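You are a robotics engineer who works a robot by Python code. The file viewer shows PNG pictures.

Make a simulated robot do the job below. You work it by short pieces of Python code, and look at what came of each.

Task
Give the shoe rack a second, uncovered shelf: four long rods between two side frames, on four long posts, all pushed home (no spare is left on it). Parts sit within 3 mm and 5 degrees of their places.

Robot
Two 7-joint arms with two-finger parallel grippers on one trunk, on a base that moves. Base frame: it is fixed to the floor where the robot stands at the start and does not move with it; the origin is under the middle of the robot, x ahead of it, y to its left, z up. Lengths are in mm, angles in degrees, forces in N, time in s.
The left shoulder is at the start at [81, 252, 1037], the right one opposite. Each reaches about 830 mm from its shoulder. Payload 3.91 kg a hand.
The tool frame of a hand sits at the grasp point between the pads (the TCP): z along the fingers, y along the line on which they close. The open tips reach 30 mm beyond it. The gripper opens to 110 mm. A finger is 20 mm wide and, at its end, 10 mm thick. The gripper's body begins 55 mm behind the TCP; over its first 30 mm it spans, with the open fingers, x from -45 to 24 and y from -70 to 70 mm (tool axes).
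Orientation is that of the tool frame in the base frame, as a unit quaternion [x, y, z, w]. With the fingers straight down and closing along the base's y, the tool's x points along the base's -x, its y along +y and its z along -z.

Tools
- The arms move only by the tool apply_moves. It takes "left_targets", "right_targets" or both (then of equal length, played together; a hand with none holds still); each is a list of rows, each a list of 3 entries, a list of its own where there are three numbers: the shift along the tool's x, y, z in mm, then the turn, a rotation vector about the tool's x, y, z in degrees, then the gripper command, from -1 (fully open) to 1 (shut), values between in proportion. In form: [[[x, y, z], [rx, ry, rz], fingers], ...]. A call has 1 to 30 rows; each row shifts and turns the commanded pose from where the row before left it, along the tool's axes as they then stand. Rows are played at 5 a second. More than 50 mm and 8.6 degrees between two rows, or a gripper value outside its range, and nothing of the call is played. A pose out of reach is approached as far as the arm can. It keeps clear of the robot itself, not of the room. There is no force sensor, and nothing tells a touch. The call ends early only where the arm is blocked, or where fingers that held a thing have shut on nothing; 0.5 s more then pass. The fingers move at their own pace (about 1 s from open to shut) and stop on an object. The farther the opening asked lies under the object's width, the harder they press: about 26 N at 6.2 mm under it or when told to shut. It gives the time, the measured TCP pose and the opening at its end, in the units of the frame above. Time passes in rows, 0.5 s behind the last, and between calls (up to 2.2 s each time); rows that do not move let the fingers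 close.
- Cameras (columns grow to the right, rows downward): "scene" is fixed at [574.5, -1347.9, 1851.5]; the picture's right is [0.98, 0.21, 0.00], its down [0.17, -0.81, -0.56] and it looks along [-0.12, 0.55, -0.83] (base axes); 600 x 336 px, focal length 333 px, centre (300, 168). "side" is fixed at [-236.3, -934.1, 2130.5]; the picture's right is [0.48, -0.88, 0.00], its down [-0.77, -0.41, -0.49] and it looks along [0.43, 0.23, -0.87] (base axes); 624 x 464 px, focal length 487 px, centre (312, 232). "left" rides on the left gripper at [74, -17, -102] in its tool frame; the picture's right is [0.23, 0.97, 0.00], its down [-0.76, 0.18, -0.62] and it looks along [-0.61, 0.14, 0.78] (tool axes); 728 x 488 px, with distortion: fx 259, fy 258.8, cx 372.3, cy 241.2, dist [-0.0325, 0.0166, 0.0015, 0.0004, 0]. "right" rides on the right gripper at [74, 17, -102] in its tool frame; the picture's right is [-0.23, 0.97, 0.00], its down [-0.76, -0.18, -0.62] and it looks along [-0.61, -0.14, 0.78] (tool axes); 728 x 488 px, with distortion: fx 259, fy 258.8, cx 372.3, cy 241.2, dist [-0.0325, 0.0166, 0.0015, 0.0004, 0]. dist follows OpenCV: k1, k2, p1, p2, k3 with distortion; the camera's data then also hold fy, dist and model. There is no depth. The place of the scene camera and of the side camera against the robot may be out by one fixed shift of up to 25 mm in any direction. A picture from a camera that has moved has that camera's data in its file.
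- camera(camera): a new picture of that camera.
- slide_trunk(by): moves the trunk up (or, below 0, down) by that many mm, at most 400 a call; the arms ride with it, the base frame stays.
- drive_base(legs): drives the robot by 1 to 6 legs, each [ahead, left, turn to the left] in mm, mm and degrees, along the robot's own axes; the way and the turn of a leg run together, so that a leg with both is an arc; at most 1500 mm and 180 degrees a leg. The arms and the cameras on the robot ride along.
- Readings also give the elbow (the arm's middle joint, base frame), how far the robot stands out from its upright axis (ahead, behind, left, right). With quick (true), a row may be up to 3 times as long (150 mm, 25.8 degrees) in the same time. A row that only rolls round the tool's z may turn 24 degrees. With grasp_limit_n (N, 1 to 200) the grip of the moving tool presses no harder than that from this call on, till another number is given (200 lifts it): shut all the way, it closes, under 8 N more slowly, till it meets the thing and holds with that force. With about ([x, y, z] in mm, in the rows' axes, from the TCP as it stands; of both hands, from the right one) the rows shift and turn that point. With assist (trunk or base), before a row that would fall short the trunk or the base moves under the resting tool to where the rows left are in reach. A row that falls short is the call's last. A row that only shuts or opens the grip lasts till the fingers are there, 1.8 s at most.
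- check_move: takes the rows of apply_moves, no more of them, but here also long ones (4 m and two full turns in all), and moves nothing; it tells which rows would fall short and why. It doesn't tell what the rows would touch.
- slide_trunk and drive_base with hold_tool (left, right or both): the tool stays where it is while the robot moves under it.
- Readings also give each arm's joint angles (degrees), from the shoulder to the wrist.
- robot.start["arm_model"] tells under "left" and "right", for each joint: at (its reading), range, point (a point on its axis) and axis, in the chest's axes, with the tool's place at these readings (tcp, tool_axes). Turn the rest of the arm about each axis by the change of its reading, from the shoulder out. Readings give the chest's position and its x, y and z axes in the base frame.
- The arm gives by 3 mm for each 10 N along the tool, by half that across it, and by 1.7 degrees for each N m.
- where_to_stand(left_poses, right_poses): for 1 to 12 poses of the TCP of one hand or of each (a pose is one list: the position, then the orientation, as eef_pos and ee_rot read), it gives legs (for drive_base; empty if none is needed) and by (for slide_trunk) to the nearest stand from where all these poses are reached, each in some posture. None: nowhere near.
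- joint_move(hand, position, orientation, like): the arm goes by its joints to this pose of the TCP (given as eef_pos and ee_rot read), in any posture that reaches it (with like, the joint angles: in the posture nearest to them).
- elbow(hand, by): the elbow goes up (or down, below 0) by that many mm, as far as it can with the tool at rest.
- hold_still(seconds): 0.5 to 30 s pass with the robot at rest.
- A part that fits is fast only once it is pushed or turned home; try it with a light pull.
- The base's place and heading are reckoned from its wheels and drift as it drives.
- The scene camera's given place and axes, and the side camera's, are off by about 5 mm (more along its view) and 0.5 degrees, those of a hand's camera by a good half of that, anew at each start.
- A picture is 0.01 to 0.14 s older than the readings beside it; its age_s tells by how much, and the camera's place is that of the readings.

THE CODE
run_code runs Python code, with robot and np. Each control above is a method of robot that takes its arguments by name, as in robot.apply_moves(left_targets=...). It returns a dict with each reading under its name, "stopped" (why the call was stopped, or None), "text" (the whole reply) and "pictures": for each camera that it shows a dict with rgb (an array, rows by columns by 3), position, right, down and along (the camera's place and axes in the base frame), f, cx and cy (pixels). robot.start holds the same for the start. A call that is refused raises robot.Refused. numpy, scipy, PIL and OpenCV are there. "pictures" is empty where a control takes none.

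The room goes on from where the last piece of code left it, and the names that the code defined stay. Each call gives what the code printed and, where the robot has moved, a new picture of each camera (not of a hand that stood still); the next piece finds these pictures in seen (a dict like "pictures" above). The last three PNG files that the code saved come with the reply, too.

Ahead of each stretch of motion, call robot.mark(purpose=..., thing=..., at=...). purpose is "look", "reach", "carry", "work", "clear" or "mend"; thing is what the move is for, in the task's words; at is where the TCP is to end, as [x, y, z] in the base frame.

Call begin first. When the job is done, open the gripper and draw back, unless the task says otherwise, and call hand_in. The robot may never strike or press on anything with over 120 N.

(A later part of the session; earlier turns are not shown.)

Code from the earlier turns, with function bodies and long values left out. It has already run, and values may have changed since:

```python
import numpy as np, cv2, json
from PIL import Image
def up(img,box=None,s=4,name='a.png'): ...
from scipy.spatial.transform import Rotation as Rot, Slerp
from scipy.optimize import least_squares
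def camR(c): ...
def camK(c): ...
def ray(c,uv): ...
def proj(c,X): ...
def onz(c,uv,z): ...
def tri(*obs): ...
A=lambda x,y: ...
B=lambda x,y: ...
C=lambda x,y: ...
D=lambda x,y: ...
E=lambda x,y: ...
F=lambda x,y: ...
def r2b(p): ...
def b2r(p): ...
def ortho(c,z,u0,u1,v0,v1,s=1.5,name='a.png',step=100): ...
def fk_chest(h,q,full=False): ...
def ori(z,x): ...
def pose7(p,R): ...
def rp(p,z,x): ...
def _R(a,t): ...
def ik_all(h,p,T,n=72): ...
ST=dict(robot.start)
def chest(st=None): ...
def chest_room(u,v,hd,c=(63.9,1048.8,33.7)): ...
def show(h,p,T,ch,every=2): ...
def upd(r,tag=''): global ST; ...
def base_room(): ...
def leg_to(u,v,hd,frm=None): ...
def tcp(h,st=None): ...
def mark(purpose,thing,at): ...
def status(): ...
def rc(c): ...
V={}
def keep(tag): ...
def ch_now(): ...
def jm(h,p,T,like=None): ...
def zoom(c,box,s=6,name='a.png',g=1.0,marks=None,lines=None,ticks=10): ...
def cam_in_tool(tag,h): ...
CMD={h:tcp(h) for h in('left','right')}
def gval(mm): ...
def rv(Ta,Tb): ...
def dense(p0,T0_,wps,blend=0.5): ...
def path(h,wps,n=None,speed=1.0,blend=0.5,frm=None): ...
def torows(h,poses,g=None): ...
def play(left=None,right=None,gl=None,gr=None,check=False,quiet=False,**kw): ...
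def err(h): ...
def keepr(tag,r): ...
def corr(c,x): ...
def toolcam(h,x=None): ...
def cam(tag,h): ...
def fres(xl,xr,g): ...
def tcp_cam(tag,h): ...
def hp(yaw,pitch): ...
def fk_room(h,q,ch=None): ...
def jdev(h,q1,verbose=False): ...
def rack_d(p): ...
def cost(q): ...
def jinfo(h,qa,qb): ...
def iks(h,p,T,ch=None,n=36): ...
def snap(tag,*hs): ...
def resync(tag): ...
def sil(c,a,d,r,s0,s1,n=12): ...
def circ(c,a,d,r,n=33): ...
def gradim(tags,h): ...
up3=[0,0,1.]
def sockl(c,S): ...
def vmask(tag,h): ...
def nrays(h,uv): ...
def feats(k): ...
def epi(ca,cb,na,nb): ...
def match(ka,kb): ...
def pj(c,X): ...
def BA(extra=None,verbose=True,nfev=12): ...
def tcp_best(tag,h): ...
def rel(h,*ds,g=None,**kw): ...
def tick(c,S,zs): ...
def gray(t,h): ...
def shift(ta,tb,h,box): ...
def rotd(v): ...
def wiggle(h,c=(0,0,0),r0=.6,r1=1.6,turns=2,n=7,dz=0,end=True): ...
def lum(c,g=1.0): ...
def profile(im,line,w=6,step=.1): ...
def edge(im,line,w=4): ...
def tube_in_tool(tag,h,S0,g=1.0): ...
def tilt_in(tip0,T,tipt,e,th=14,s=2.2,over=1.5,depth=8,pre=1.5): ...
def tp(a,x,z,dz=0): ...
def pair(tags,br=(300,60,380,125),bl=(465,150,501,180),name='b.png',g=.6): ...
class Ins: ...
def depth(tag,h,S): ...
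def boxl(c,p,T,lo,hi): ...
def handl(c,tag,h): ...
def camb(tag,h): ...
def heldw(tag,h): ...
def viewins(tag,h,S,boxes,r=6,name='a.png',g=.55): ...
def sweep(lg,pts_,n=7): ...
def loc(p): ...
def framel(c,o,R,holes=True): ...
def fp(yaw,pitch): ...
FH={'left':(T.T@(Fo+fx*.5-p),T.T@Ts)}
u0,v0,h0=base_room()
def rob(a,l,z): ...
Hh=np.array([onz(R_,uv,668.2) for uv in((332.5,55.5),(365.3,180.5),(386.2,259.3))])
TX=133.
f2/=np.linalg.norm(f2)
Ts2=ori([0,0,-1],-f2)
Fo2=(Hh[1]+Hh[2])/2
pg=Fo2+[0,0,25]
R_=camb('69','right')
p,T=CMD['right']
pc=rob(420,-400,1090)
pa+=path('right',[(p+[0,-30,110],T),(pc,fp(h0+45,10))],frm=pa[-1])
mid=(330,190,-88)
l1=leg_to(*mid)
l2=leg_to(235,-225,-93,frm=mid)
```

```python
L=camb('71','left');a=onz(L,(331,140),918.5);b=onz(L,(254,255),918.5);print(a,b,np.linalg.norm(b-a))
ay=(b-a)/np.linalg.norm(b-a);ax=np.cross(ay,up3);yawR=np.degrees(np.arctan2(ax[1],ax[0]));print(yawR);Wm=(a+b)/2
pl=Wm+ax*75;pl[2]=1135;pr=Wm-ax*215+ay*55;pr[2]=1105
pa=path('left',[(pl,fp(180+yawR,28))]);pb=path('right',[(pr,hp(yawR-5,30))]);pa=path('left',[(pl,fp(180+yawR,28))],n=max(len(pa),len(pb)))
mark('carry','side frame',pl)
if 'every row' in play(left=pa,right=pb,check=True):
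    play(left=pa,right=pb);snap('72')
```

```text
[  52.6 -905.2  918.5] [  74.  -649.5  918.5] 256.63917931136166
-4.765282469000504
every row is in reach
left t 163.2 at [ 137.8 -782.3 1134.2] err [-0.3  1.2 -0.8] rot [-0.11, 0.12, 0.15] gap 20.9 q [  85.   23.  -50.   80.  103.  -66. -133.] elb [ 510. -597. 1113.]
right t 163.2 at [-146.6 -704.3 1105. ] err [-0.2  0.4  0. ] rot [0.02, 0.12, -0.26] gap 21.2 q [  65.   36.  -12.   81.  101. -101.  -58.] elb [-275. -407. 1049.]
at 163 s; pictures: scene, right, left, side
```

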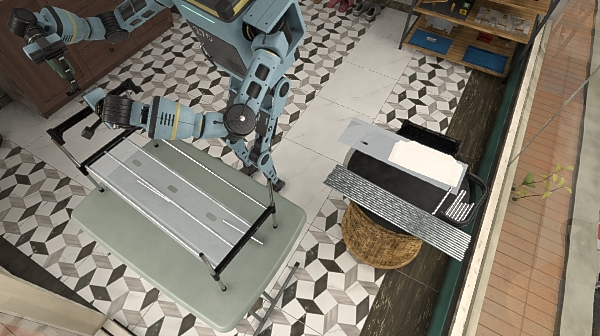

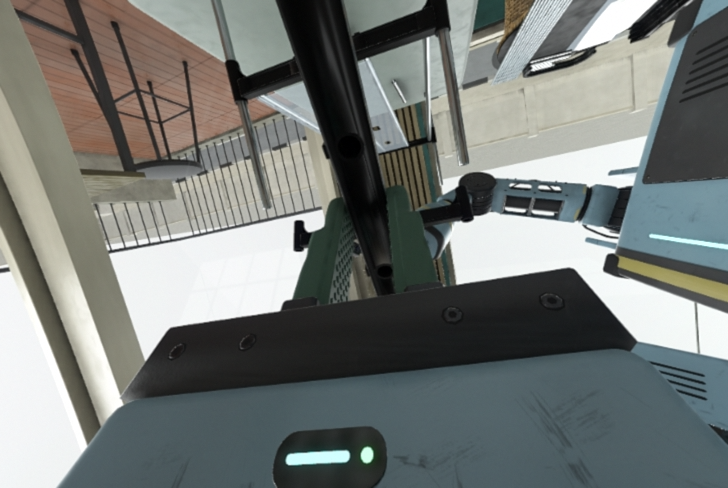

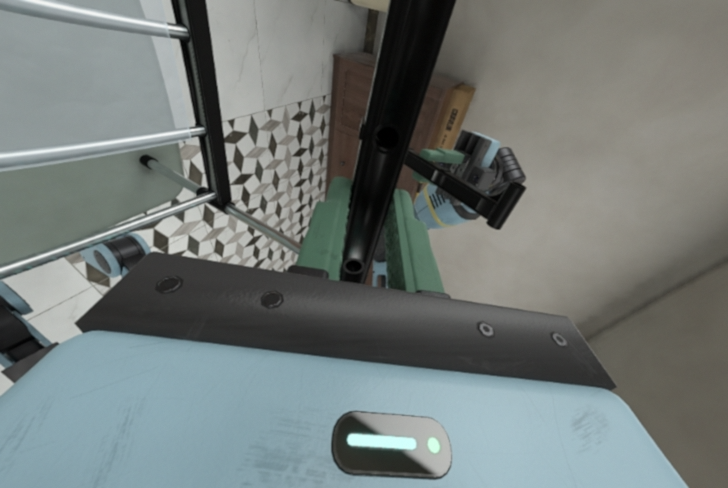

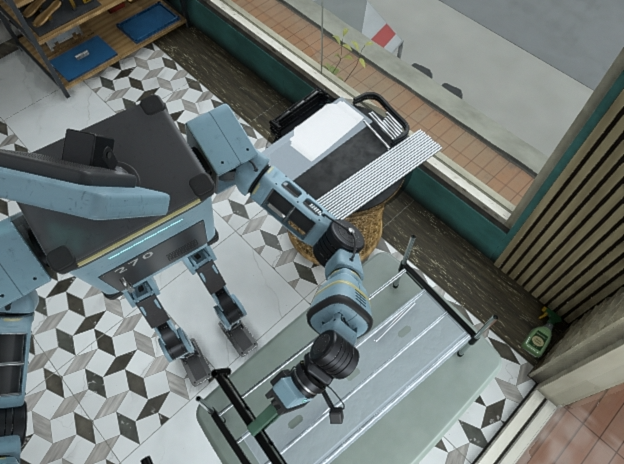

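```python
SPAN=625.7;ZT=918.5;PL=171.5;ZP=ZT-24.4+PL
def rackF(x):
    ax=np.array([np.cos(np.radians(x[2])),np.sin(np.radians(x[2])),0]);ay=np.cross(up3,ax);o=np.array([x[0],x[1],ZT-14])
    return {'W':(o,np.stack([-ay,up3,-ax],1)),'E':(o+SPAN*ax,np.stack([ay,up3,ax],1)),'ax':ax,'ay':ay}
def socks(x):
    F_=rackF(x);return {n+e:F_[e][0]+s*TX*F_['ay']+[0,0,14] for e in'WE' for n,s in(('N',1),('S',-1))}
def vis(c,X): return ((np.atleast_2d(X)-c['position'])@c['along']/np.linalg.norm(np.atleast_2d(X)-c['position'],axis=1)).min()>.4
def rackl(c,x,posts=True):
    F_=rackF(x);out=[]
    for e in'WE':
        if vis(c,F_[e][0]): out+=framel(c,*F_[e],holes=False)
    if posts:
        for S in socks(x).values():
            if vis(c,S): out+=sil(c,S,up3,6,0,ZP-ZT)+[circ(c,[S[0],S[1],ZP],up3,6)]
    return out
def heldF(tag,h):
    p,T=tcp_best(tag,h);return p+T@FH[h][0],T@FH[h][1]
L,R_=camb('72','left'),camb('72','right')
ob=[('NW',L,(226.5,206.5)),('NW',R_,(443,31)),('SW',R_,(241,100)),('SW',camb('71','left'),(331,140)),('NE',R_,(434,143))]
s=least_squares(lambda x:np.concatenate([pj(c,socks(x)[n])[0]-uv for n,c,uv in ob]),[63,-775,-4]);RK=s.x;print(RK,s.fun)
zoom(R_,(205,0,495,265),5,'a.png',.55,lines=rackl(R_,RK)+framel(R_,*heldF('72','left'),holes=False))
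zoom(L,(130,0,320,270),5,'b.png',.55,lines=rackl(L,RK))
zoom(L,(330,110,540,290),6,'c.png',.5,lines=framel(L,*heldF('72','right'),holes=False)+framel(L,*heldF('72','left')))
```

```text
[  54.  -776.7   -4.3] [ 1.8  1.7 -0.   1.2  0.2  2.5  2.6  0.7 -0.3 -0.4]
at 163 s; pictures: a.png, b.png, c.png
```

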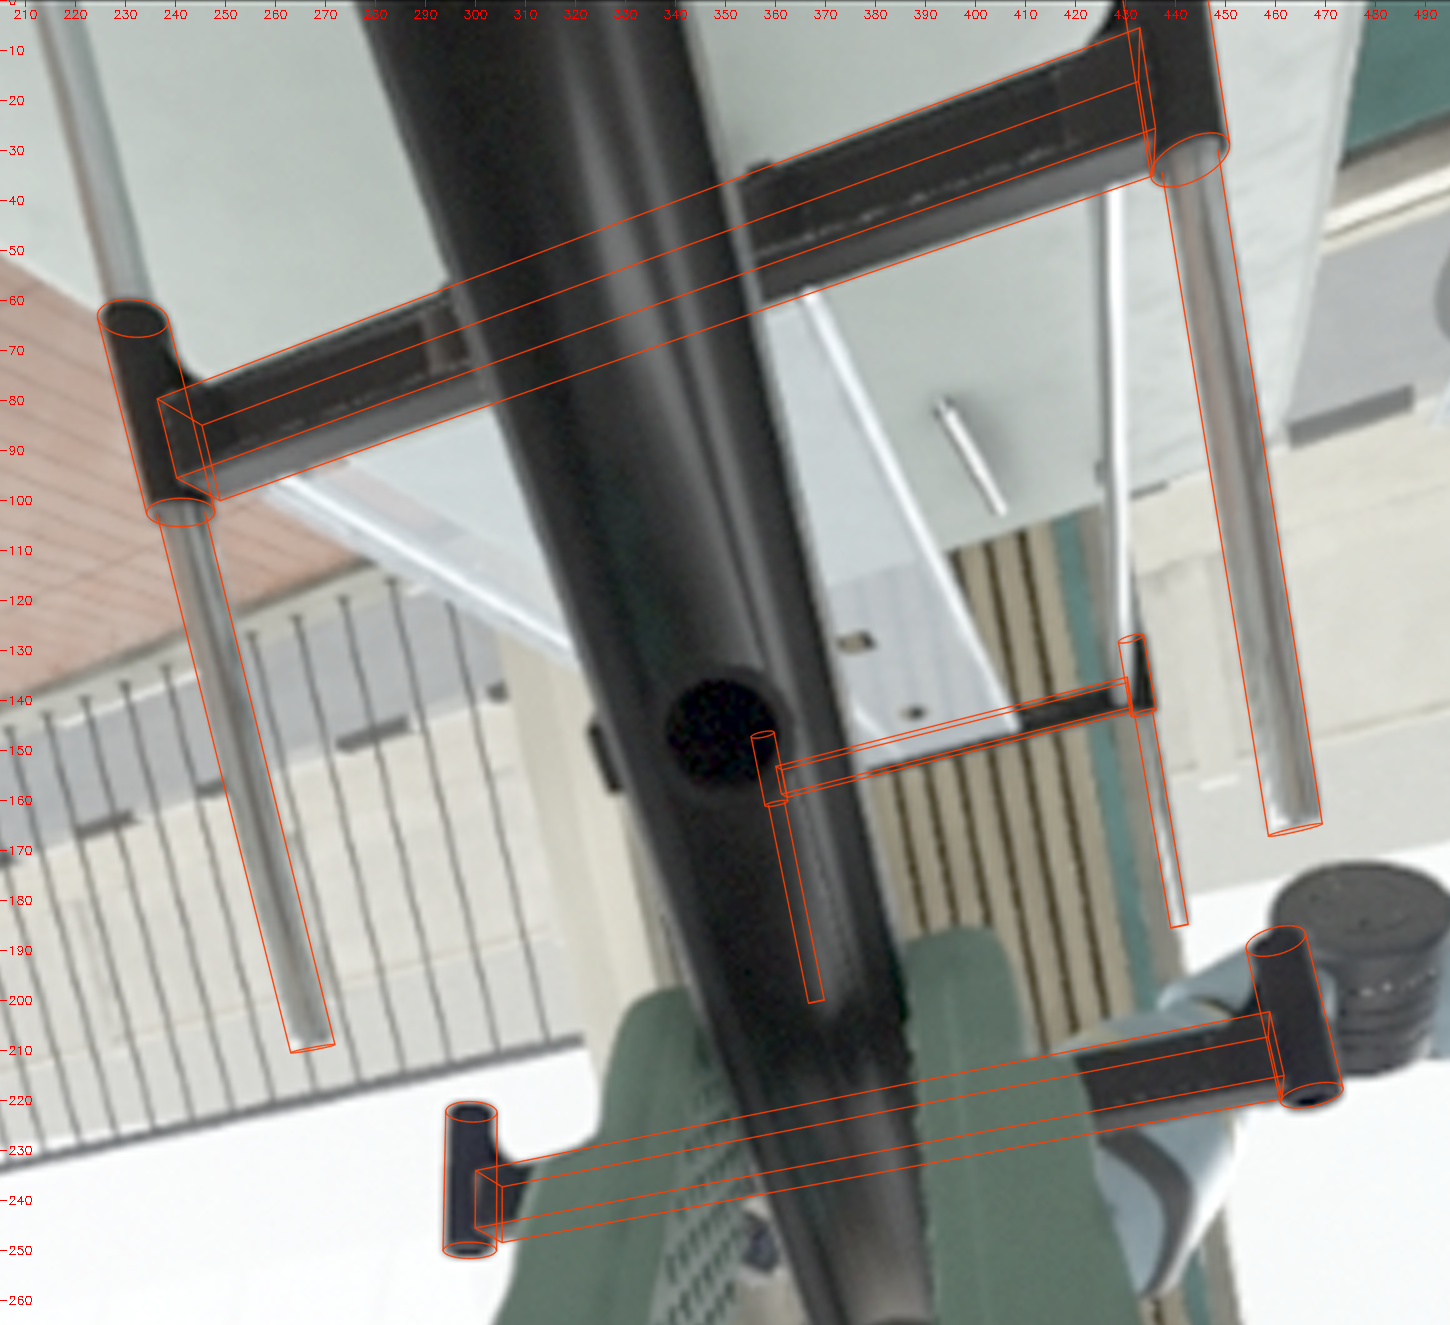

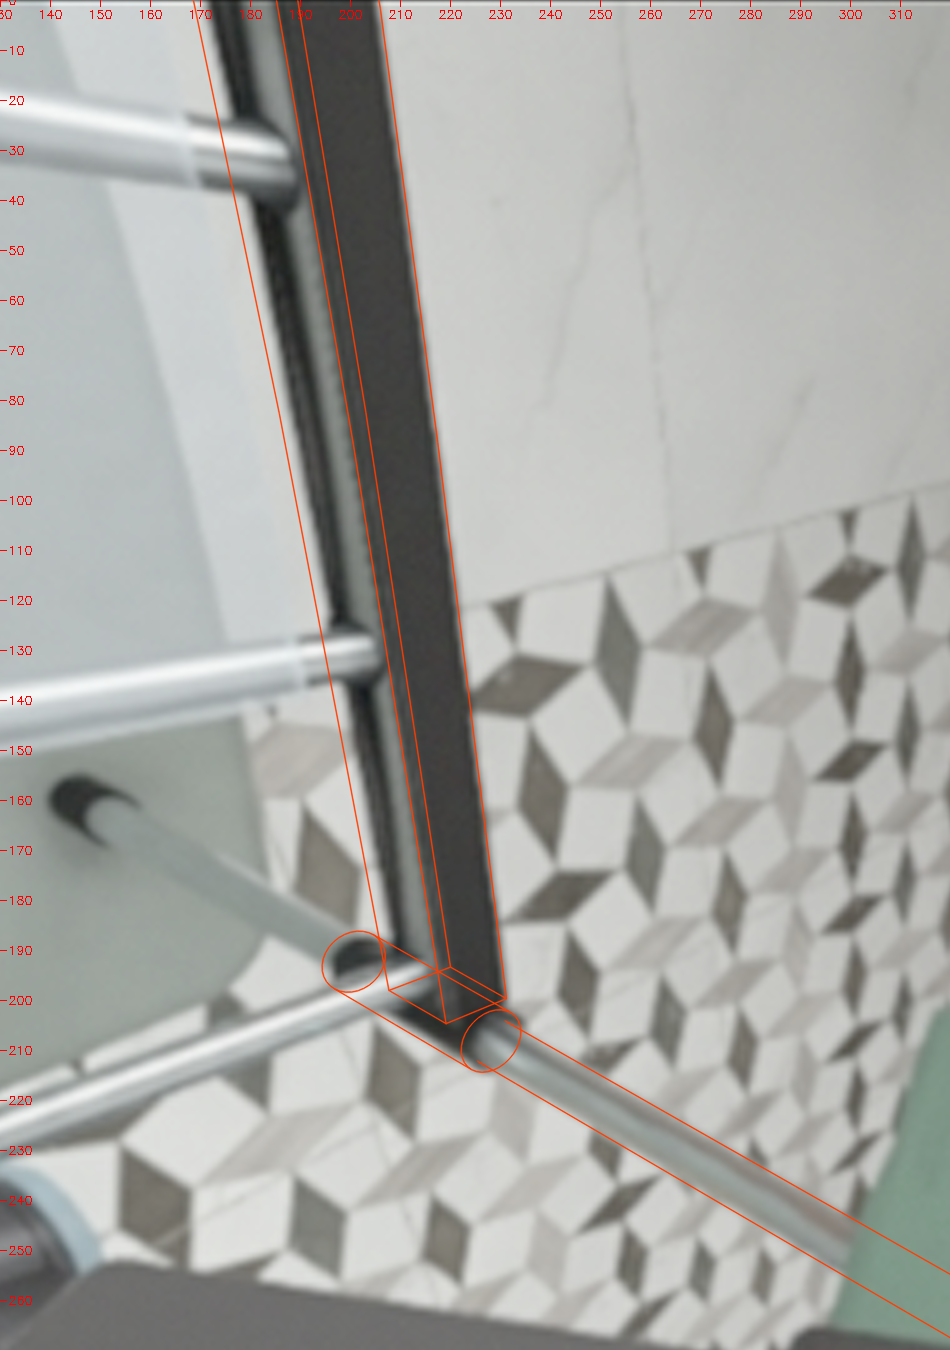

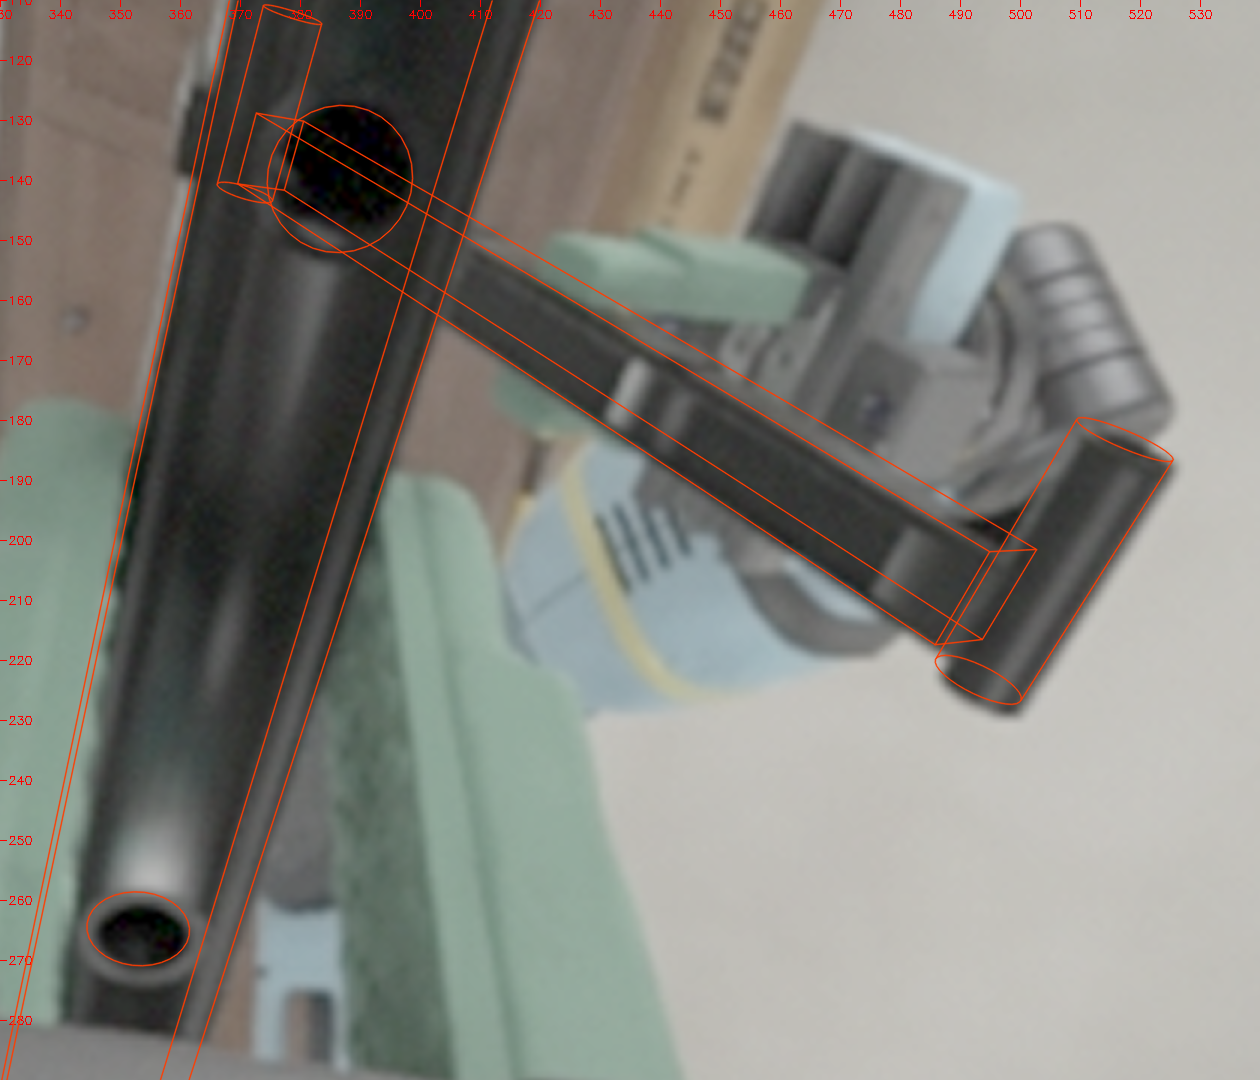

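```python
RK=np.array([52.8,-777.2,-4.3]);ZP=1064.9
class Hook:
    def __init__(s,h,o,R):
        s.h=h;s.o=np.array([o[0],o[1],ZP]);s.R=R;s.off=np.zeros(3);s.dR=np.eye(3)
    def __call__(s,a,x,z):
        "a: tilt; x: low rim point inward of the post axis; z: above the post top"
        R=s.dR@s.R@_R(0,np.radians(a));Q=s.o+s.off-s.R[:,2]*x+[0,0,z];o=Q-R@np.array([0,-36,6.5]);T=R@FH[s.h][1].T
        return (o-T@FH[s.h][0],T)
K=Hook('left',*rackF(RK)['W']);print(K(28,-10,4),CMD['left'])
mark('carry','side frame',K(28,-10,4)[0])
pa=path('left',[K(28,-8,24),K(28,-10,10)],speed=.6)+[K(28,-10,6),K(28,-10,3)]
if 'every row' in play(left=pa+[K(0,-6,-25)],check=True):
    play(left=pa);snap('73')
def hookview(tag,h,hc,tops,w=20,name='a.png',lines=True):
    c=camb(tag,hc);ims=[]
    for S in tops:
        u,v=pj(c,[S[0],S[1],ZP])[0].astype(int)
        ims.append(zoom(c,(u-w,v-w,u+w,v+int(1.6*w)),700/(2*w),None,.7,lines=(rackl(c,RK)+framel(c,*heldF(tag,h),holes=False)) if lines else None))
    im=np.hstack(ims)
    if name: Image.fromarray(im).save(name)
    return im
SK=socks(RK);_=hookview('73','left','right',[SK['SW'],SK['NW']])
o,R=heldF('73','left')
for s_,n in((1,'SW'),(-1,'NW')): print(n,o+R@[s_*TX,-36,6.5]-[SK[n][0],SK[n][1],ZP])
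```

```text
(array([  52.9, -777.9, 1115.6]), array([[-0.1, -0.5, -0.9],
       [-1. ,  0. ,  0.1],
       [-0. ,  0.9, -0.5]])) (array([ 138. , -783.6, 1135. ]), array([[-0.1, -0.5, -0.9],
       [-1. ,  0. ,  0.1],
       [-0. ,  0.9, -0.5]]))
every row is in reach
left t 164.9 at [  52.3 -778.  1114.1] err [-0.6 -0.  -0.5] rot [-0.01, 0.24, -0.1] gap 20.9 q [  86.   13.  -55.   72.   99.  -61. -132.] elb [ 447. -601. 1112.]
SW [-10.6   1.    3.1]
NW [-10.5   1.    2.7]
at 165 s; pictures: scene, left, side, a.png
```

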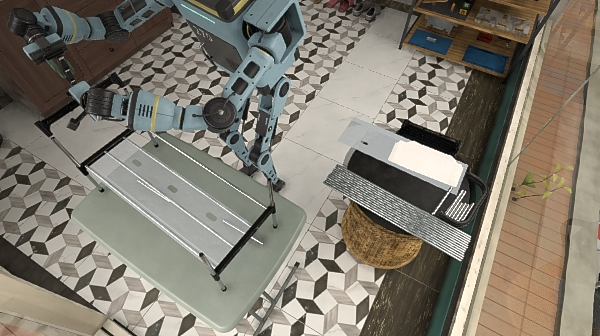

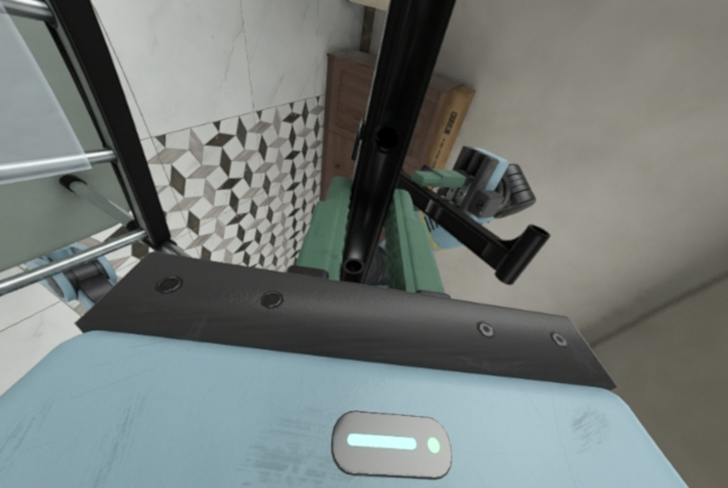

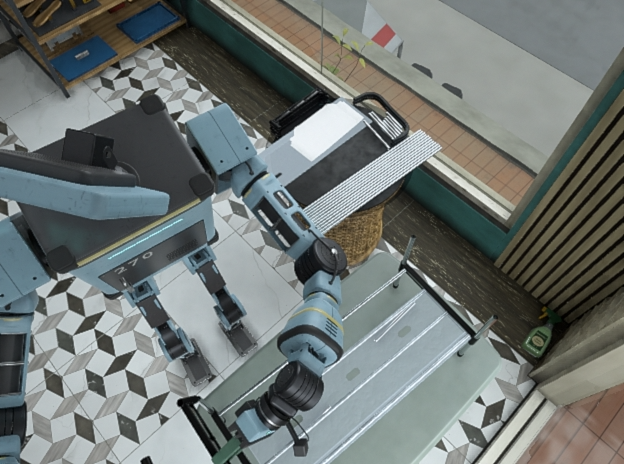

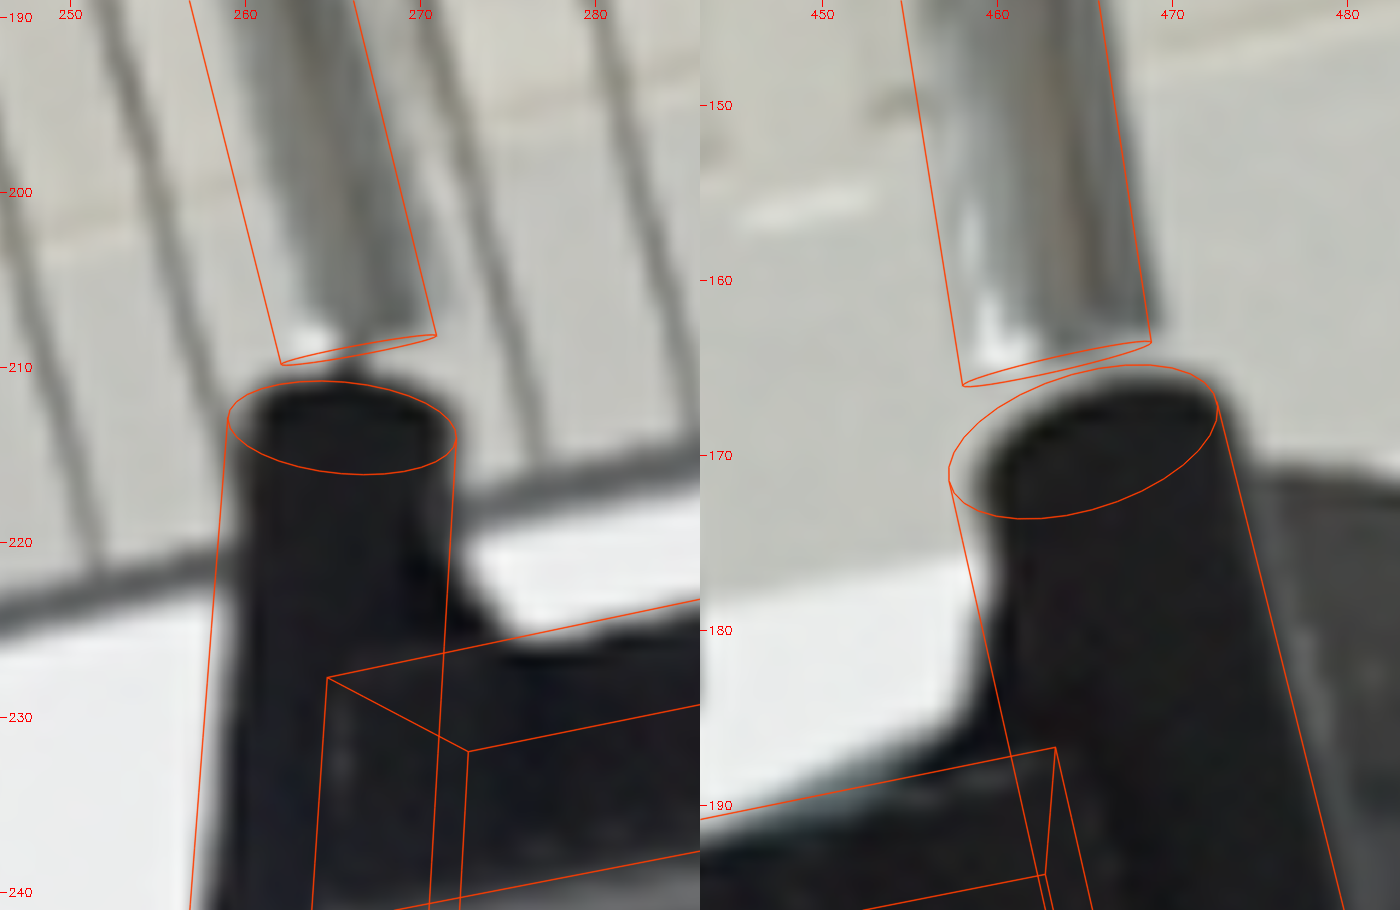

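```python
import inspect
status()
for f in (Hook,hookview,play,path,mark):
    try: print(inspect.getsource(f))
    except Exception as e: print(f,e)
print(K.off,K.dR)
print(FH)
print(SK)
```

```text
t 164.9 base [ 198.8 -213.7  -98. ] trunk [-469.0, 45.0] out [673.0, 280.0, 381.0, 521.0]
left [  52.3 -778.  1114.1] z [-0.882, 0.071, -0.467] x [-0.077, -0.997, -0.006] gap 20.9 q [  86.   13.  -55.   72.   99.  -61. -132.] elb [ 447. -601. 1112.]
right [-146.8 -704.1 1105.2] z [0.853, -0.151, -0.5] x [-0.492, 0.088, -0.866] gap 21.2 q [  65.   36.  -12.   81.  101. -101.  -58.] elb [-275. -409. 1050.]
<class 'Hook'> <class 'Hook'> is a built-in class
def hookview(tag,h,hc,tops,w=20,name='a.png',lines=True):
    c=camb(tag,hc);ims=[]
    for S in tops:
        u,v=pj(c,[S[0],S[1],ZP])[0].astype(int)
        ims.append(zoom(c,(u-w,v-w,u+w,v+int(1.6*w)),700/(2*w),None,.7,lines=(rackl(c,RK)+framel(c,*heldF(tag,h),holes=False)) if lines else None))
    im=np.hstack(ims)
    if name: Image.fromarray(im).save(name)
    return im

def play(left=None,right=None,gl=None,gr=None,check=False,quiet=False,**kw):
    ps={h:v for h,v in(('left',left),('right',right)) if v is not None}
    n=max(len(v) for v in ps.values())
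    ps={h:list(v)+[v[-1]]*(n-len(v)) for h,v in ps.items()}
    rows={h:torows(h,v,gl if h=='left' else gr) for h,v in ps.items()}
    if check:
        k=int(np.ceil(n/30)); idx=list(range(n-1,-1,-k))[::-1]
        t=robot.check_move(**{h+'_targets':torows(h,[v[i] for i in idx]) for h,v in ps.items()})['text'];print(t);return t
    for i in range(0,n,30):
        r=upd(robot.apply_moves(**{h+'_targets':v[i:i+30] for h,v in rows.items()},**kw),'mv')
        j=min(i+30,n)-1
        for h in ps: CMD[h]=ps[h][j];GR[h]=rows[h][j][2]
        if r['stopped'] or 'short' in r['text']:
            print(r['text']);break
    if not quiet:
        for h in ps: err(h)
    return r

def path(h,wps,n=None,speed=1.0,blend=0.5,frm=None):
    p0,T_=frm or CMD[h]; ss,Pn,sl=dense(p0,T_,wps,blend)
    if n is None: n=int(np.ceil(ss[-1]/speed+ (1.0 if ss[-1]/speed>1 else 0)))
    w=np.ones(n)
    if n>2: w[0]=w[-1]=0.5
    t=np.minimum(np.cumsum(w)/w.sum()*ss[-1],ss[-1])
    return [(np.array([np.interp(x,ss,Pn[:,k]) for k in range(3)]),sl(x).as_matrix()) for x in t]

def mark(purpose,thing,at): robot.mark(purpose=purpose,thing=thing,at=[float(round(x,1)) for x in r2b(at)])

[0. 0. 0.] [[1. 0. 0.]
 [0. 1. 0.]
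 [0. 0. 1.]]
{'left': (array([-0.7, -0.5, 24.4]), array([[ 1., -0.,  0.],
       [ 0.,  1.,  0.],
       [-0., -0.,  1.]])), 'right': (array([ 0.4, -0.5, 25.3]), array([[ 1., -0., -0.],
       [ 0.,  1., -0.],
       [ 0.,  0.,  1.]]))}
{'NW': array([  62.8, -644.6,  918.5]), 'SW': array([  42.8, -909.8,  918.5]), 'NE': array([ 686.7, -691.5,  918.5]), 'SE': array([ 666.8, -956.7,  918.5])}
at 165 s; pictures: none, as the robot has not moved
```

```python
hookview('73','left','right',[SK['SW'],SK['NW']])
Image.fromarray(V['73']['right']['rgb']).save('b.png')
Image.fromarray(V['73']['left']['rgb']).save('c.png')
```

```text
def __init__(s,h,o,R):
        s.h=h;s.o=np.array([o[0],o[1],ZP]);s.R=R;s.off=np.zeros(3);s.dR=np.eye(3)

at 165 s; pictures: a.png, b.png, c.png
```

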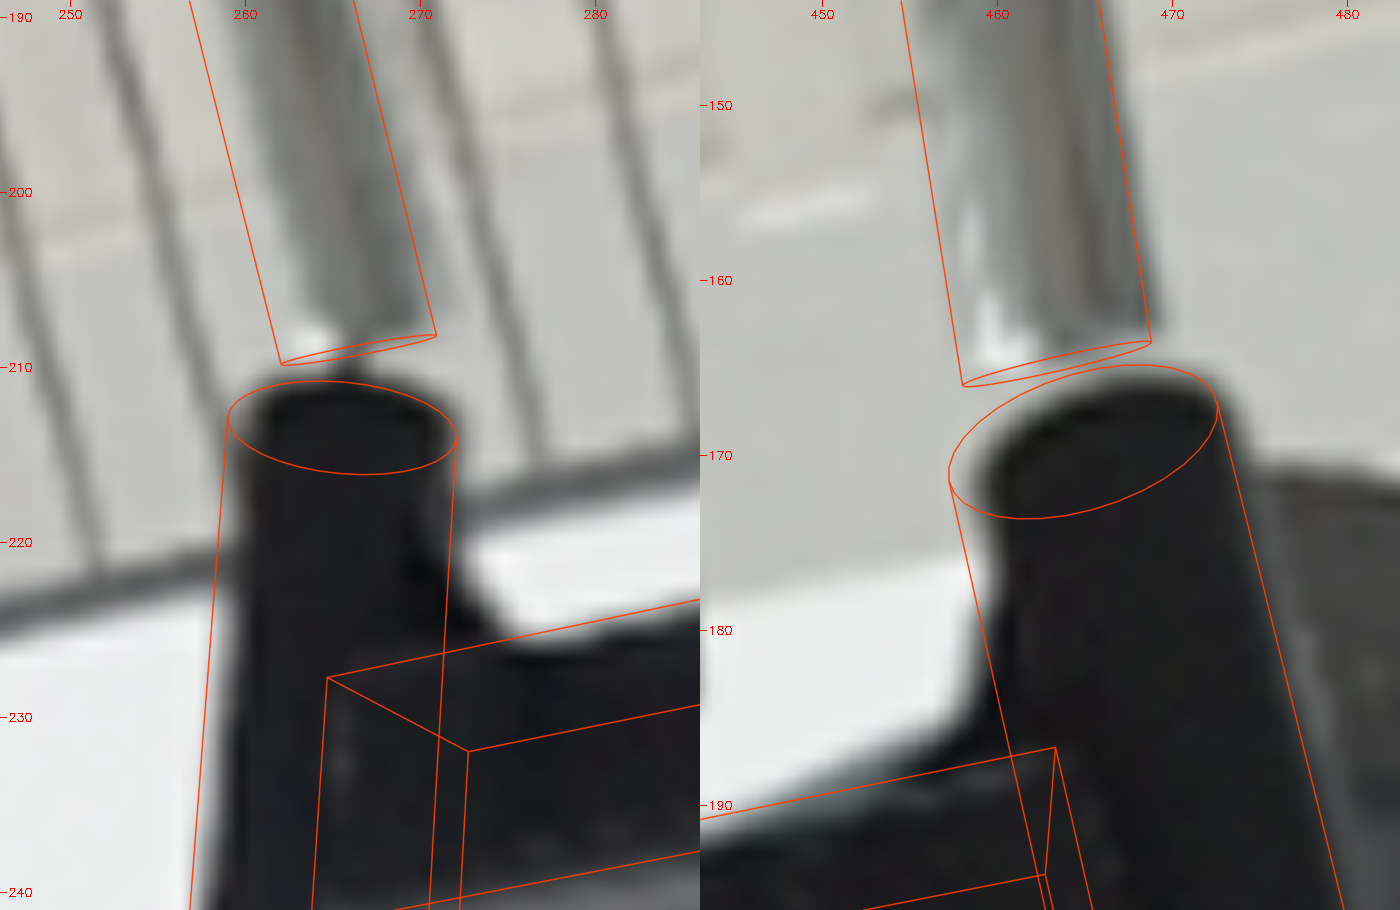

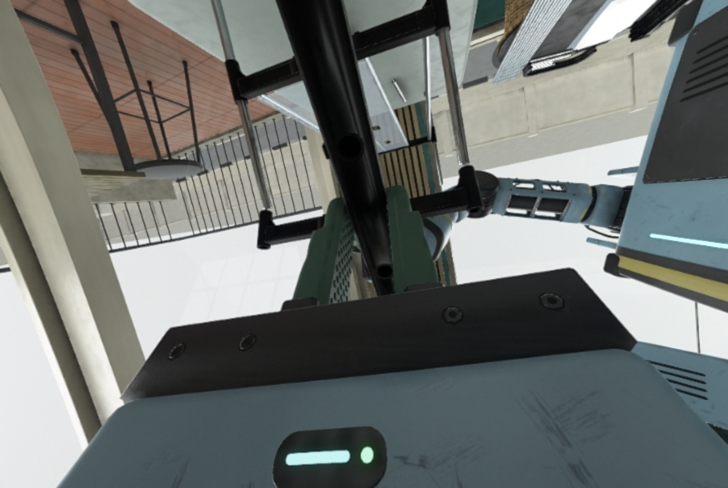

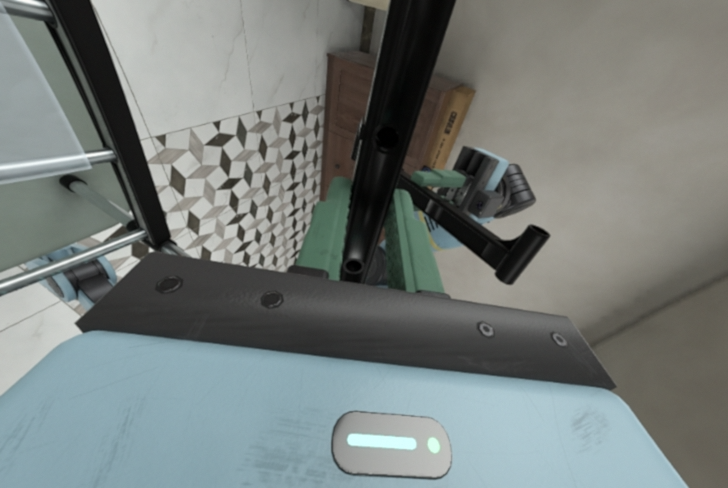

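```python
K.off=np.array([0,0,-0.7])
mark('work','side frame onto the two west long posts',K(0,-6.5,-25)[0])
play(left=[K(28,-10,0),K(28,-10,-2.8),K(28,-6.5,-2.8),K(28,-3,-2.8)])
snap('74');hookview('74','left','right',[SK['SW'],SK['NW']]);hookview('74','left','right',[SK['SW'],SK['NW']],name='b.png',lines=False)
```

```text
left t 166.0 at [  58.9 -778.  1107.6] err [-0.9  0.4 -0.5] rot [-0.01, 0.24, -0.1] gap 20.9 q [  86.   14.  -55.   73.   99.  -61. -133.] elb [ 453. -601. 1108.]
at 166 s; pictures: scene, left, side, a.png, b.png
```

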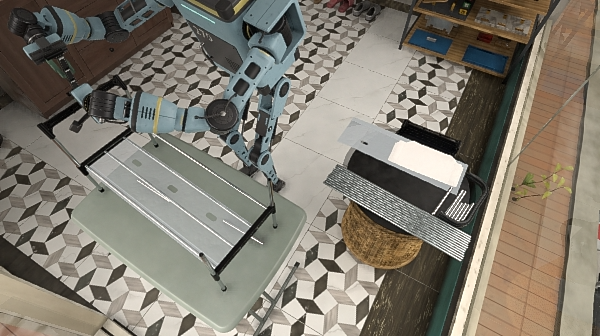

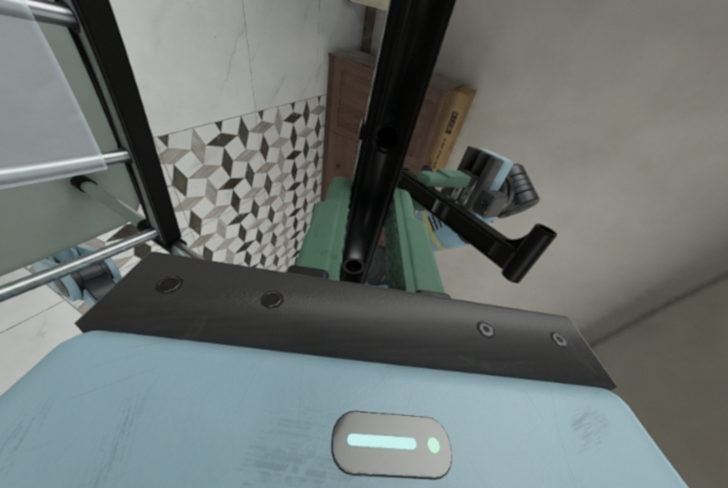

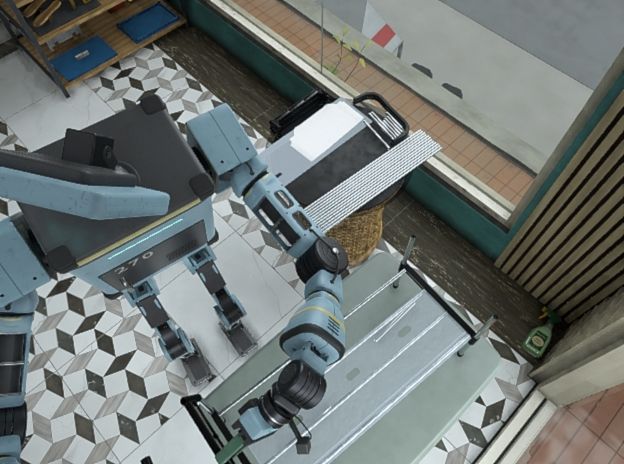

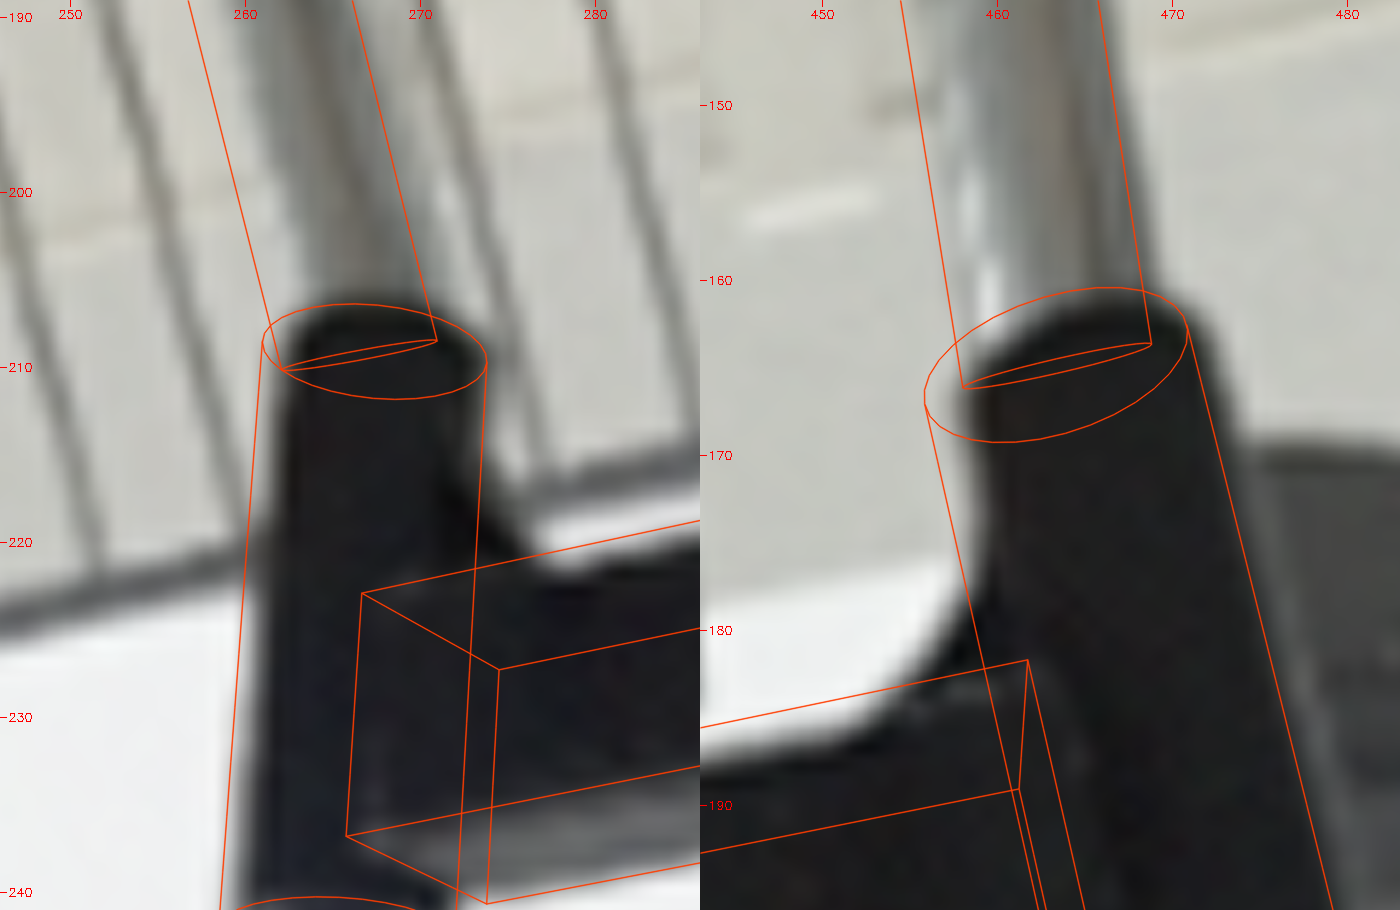

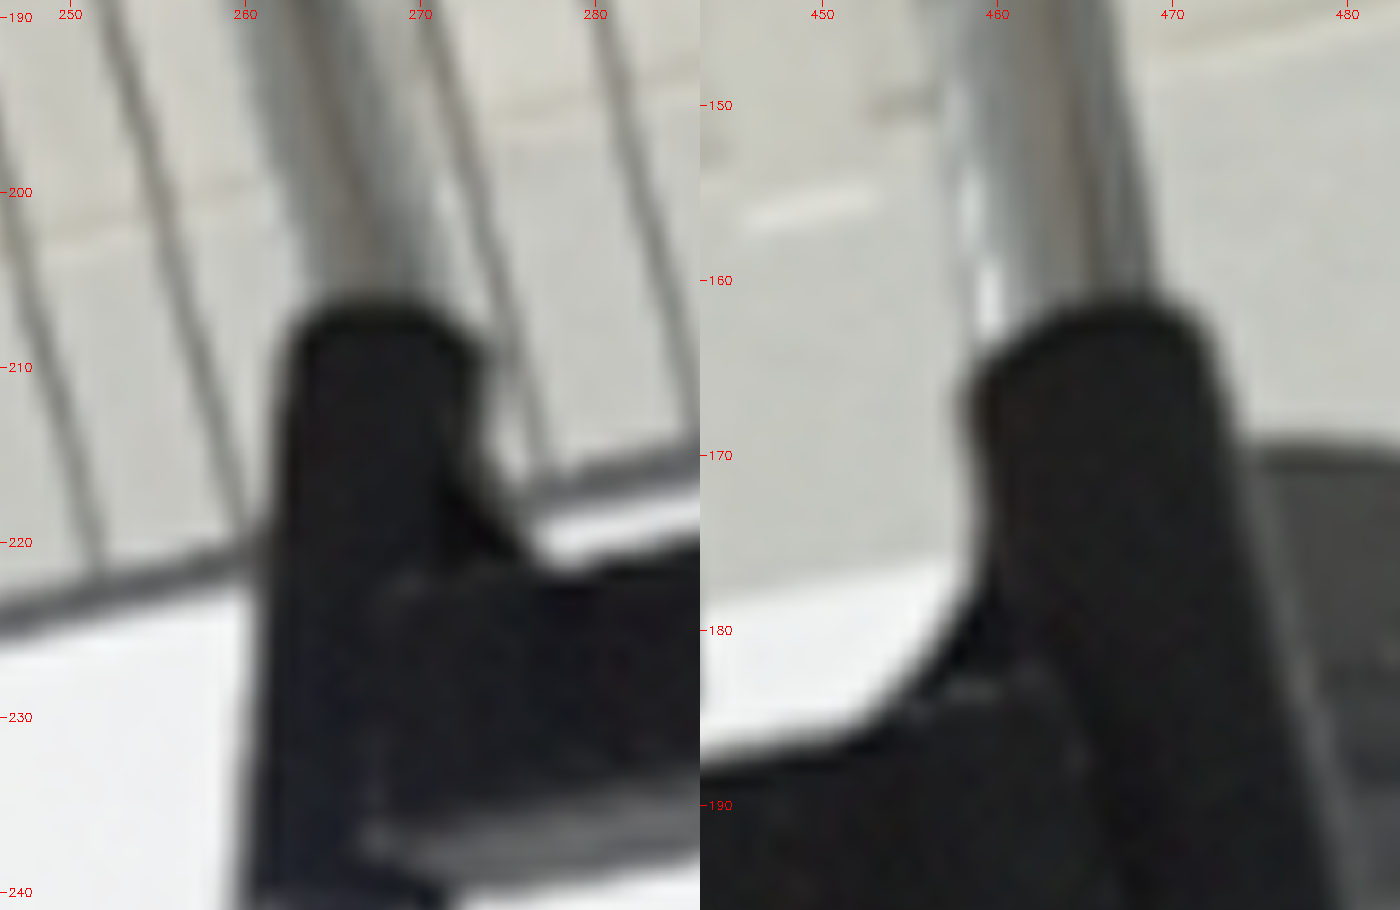

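```python
a=V['73']['right']['rgb'].astype(float).mean(2);b=V['74']['right']['rgb'].astype(float).mean(2)
d=np.clip(128+3*(b-a),0,255).astype(np.uint8)
zoom(np.dstack([d]*3),(200,0,520,260),4,'a.png')
for r0,r1,c0,c1 in((196,203,256,274),(148,156,452,472)):
    print(np.round(a[r0:r1,c0:c1].mean(0)));print(np.round(b[r0:r1,c0:c1].mean(0)))
```

```text
[170. 176. 173. 171. 160. 132. 102.  90.  84.  78.  73.  77.  94. 119. 147. 157. 126. 125.]
[172. 181. 178. 176. 171. 148. 116.  95.  83.  72.  71.  79.  92. 110. 131. 151. 127. 125.]
[168. 162. 162. 158. 146. 141. 126. 112.  99.  84.  80.  73.  63.  72.  74. 107. 161. 174. 172. 171.]
[173. 167. 167. 164. 151. 149. 144. 114. 100.  88.  84.  79.  65.  68.  76.  96. 150. 176. 177. 175.]
at 166 s; pictures: a.png
```

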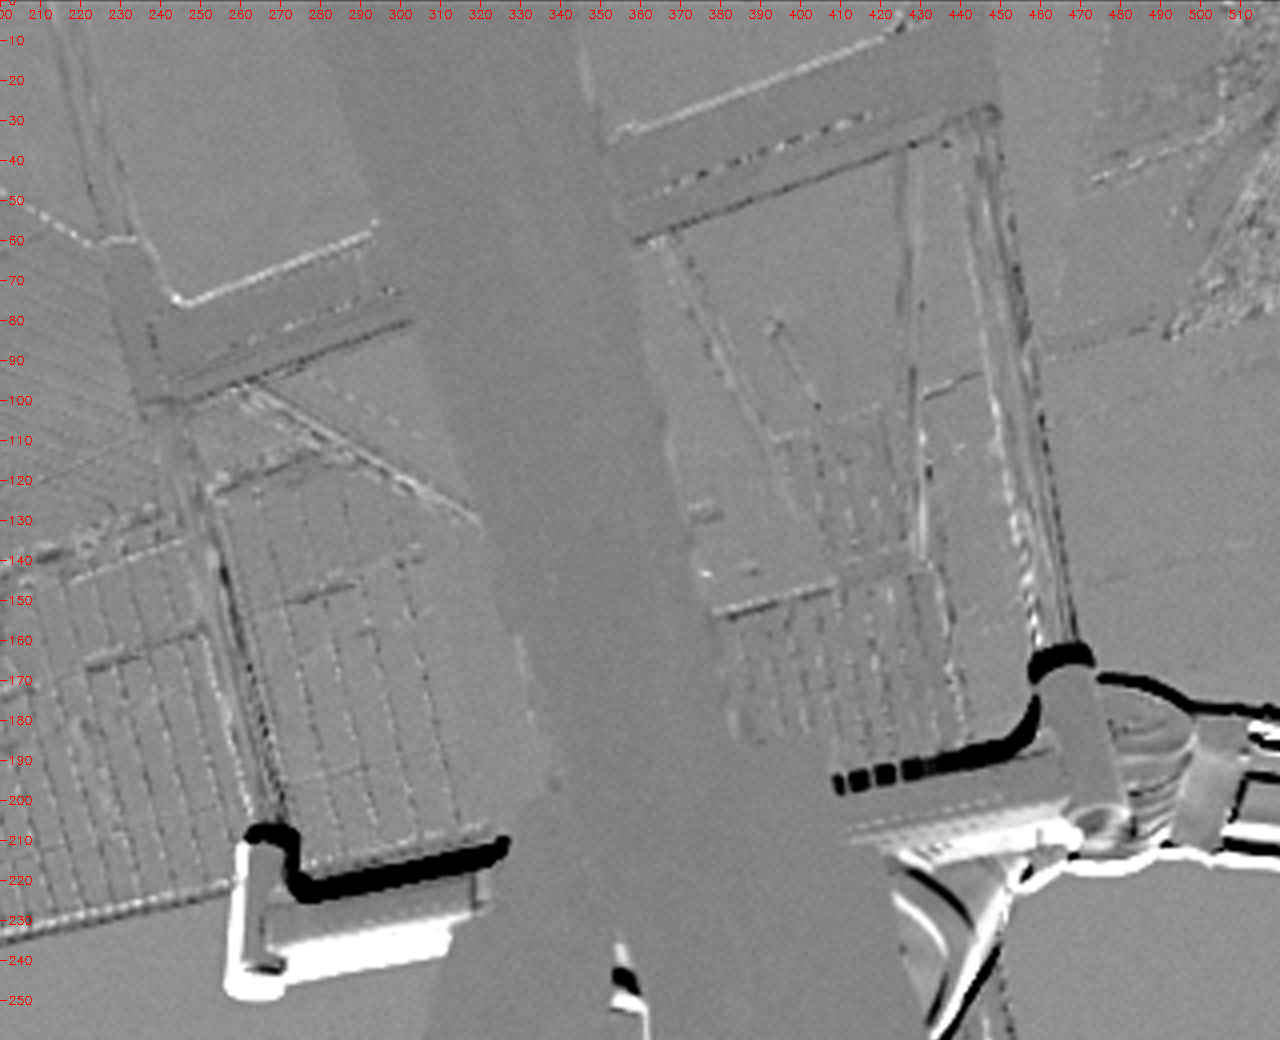

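```python
play(left=[K(24.5,-2.3,-2.8),K(19,-2,-2.9),K(13,-2,-3),K(7,-2,-3.3),K(2,-2.3,-3.9),K(0,-3.5,-5.5),K(0,-5,-8)])
snap('75');hookview('75','left','right',[SK['SW'],SK['NW']]);hookview('75','left','right',[SK['SW'],SK['NW']],name='b.png',lines=False)
```

```text
left t 167.7 at [  79.4 -780.5 1093.3] err [ 0.9 -0.6  0.6] rot [-0.15, 0.05, -0.19] gap 20.9 q [  67.   11.  -38.   73.  114.  -55. -157.] elb [ 454. -557. 1021.]
at 168 s; pictures: scene, left, side, a.png, b.png
```

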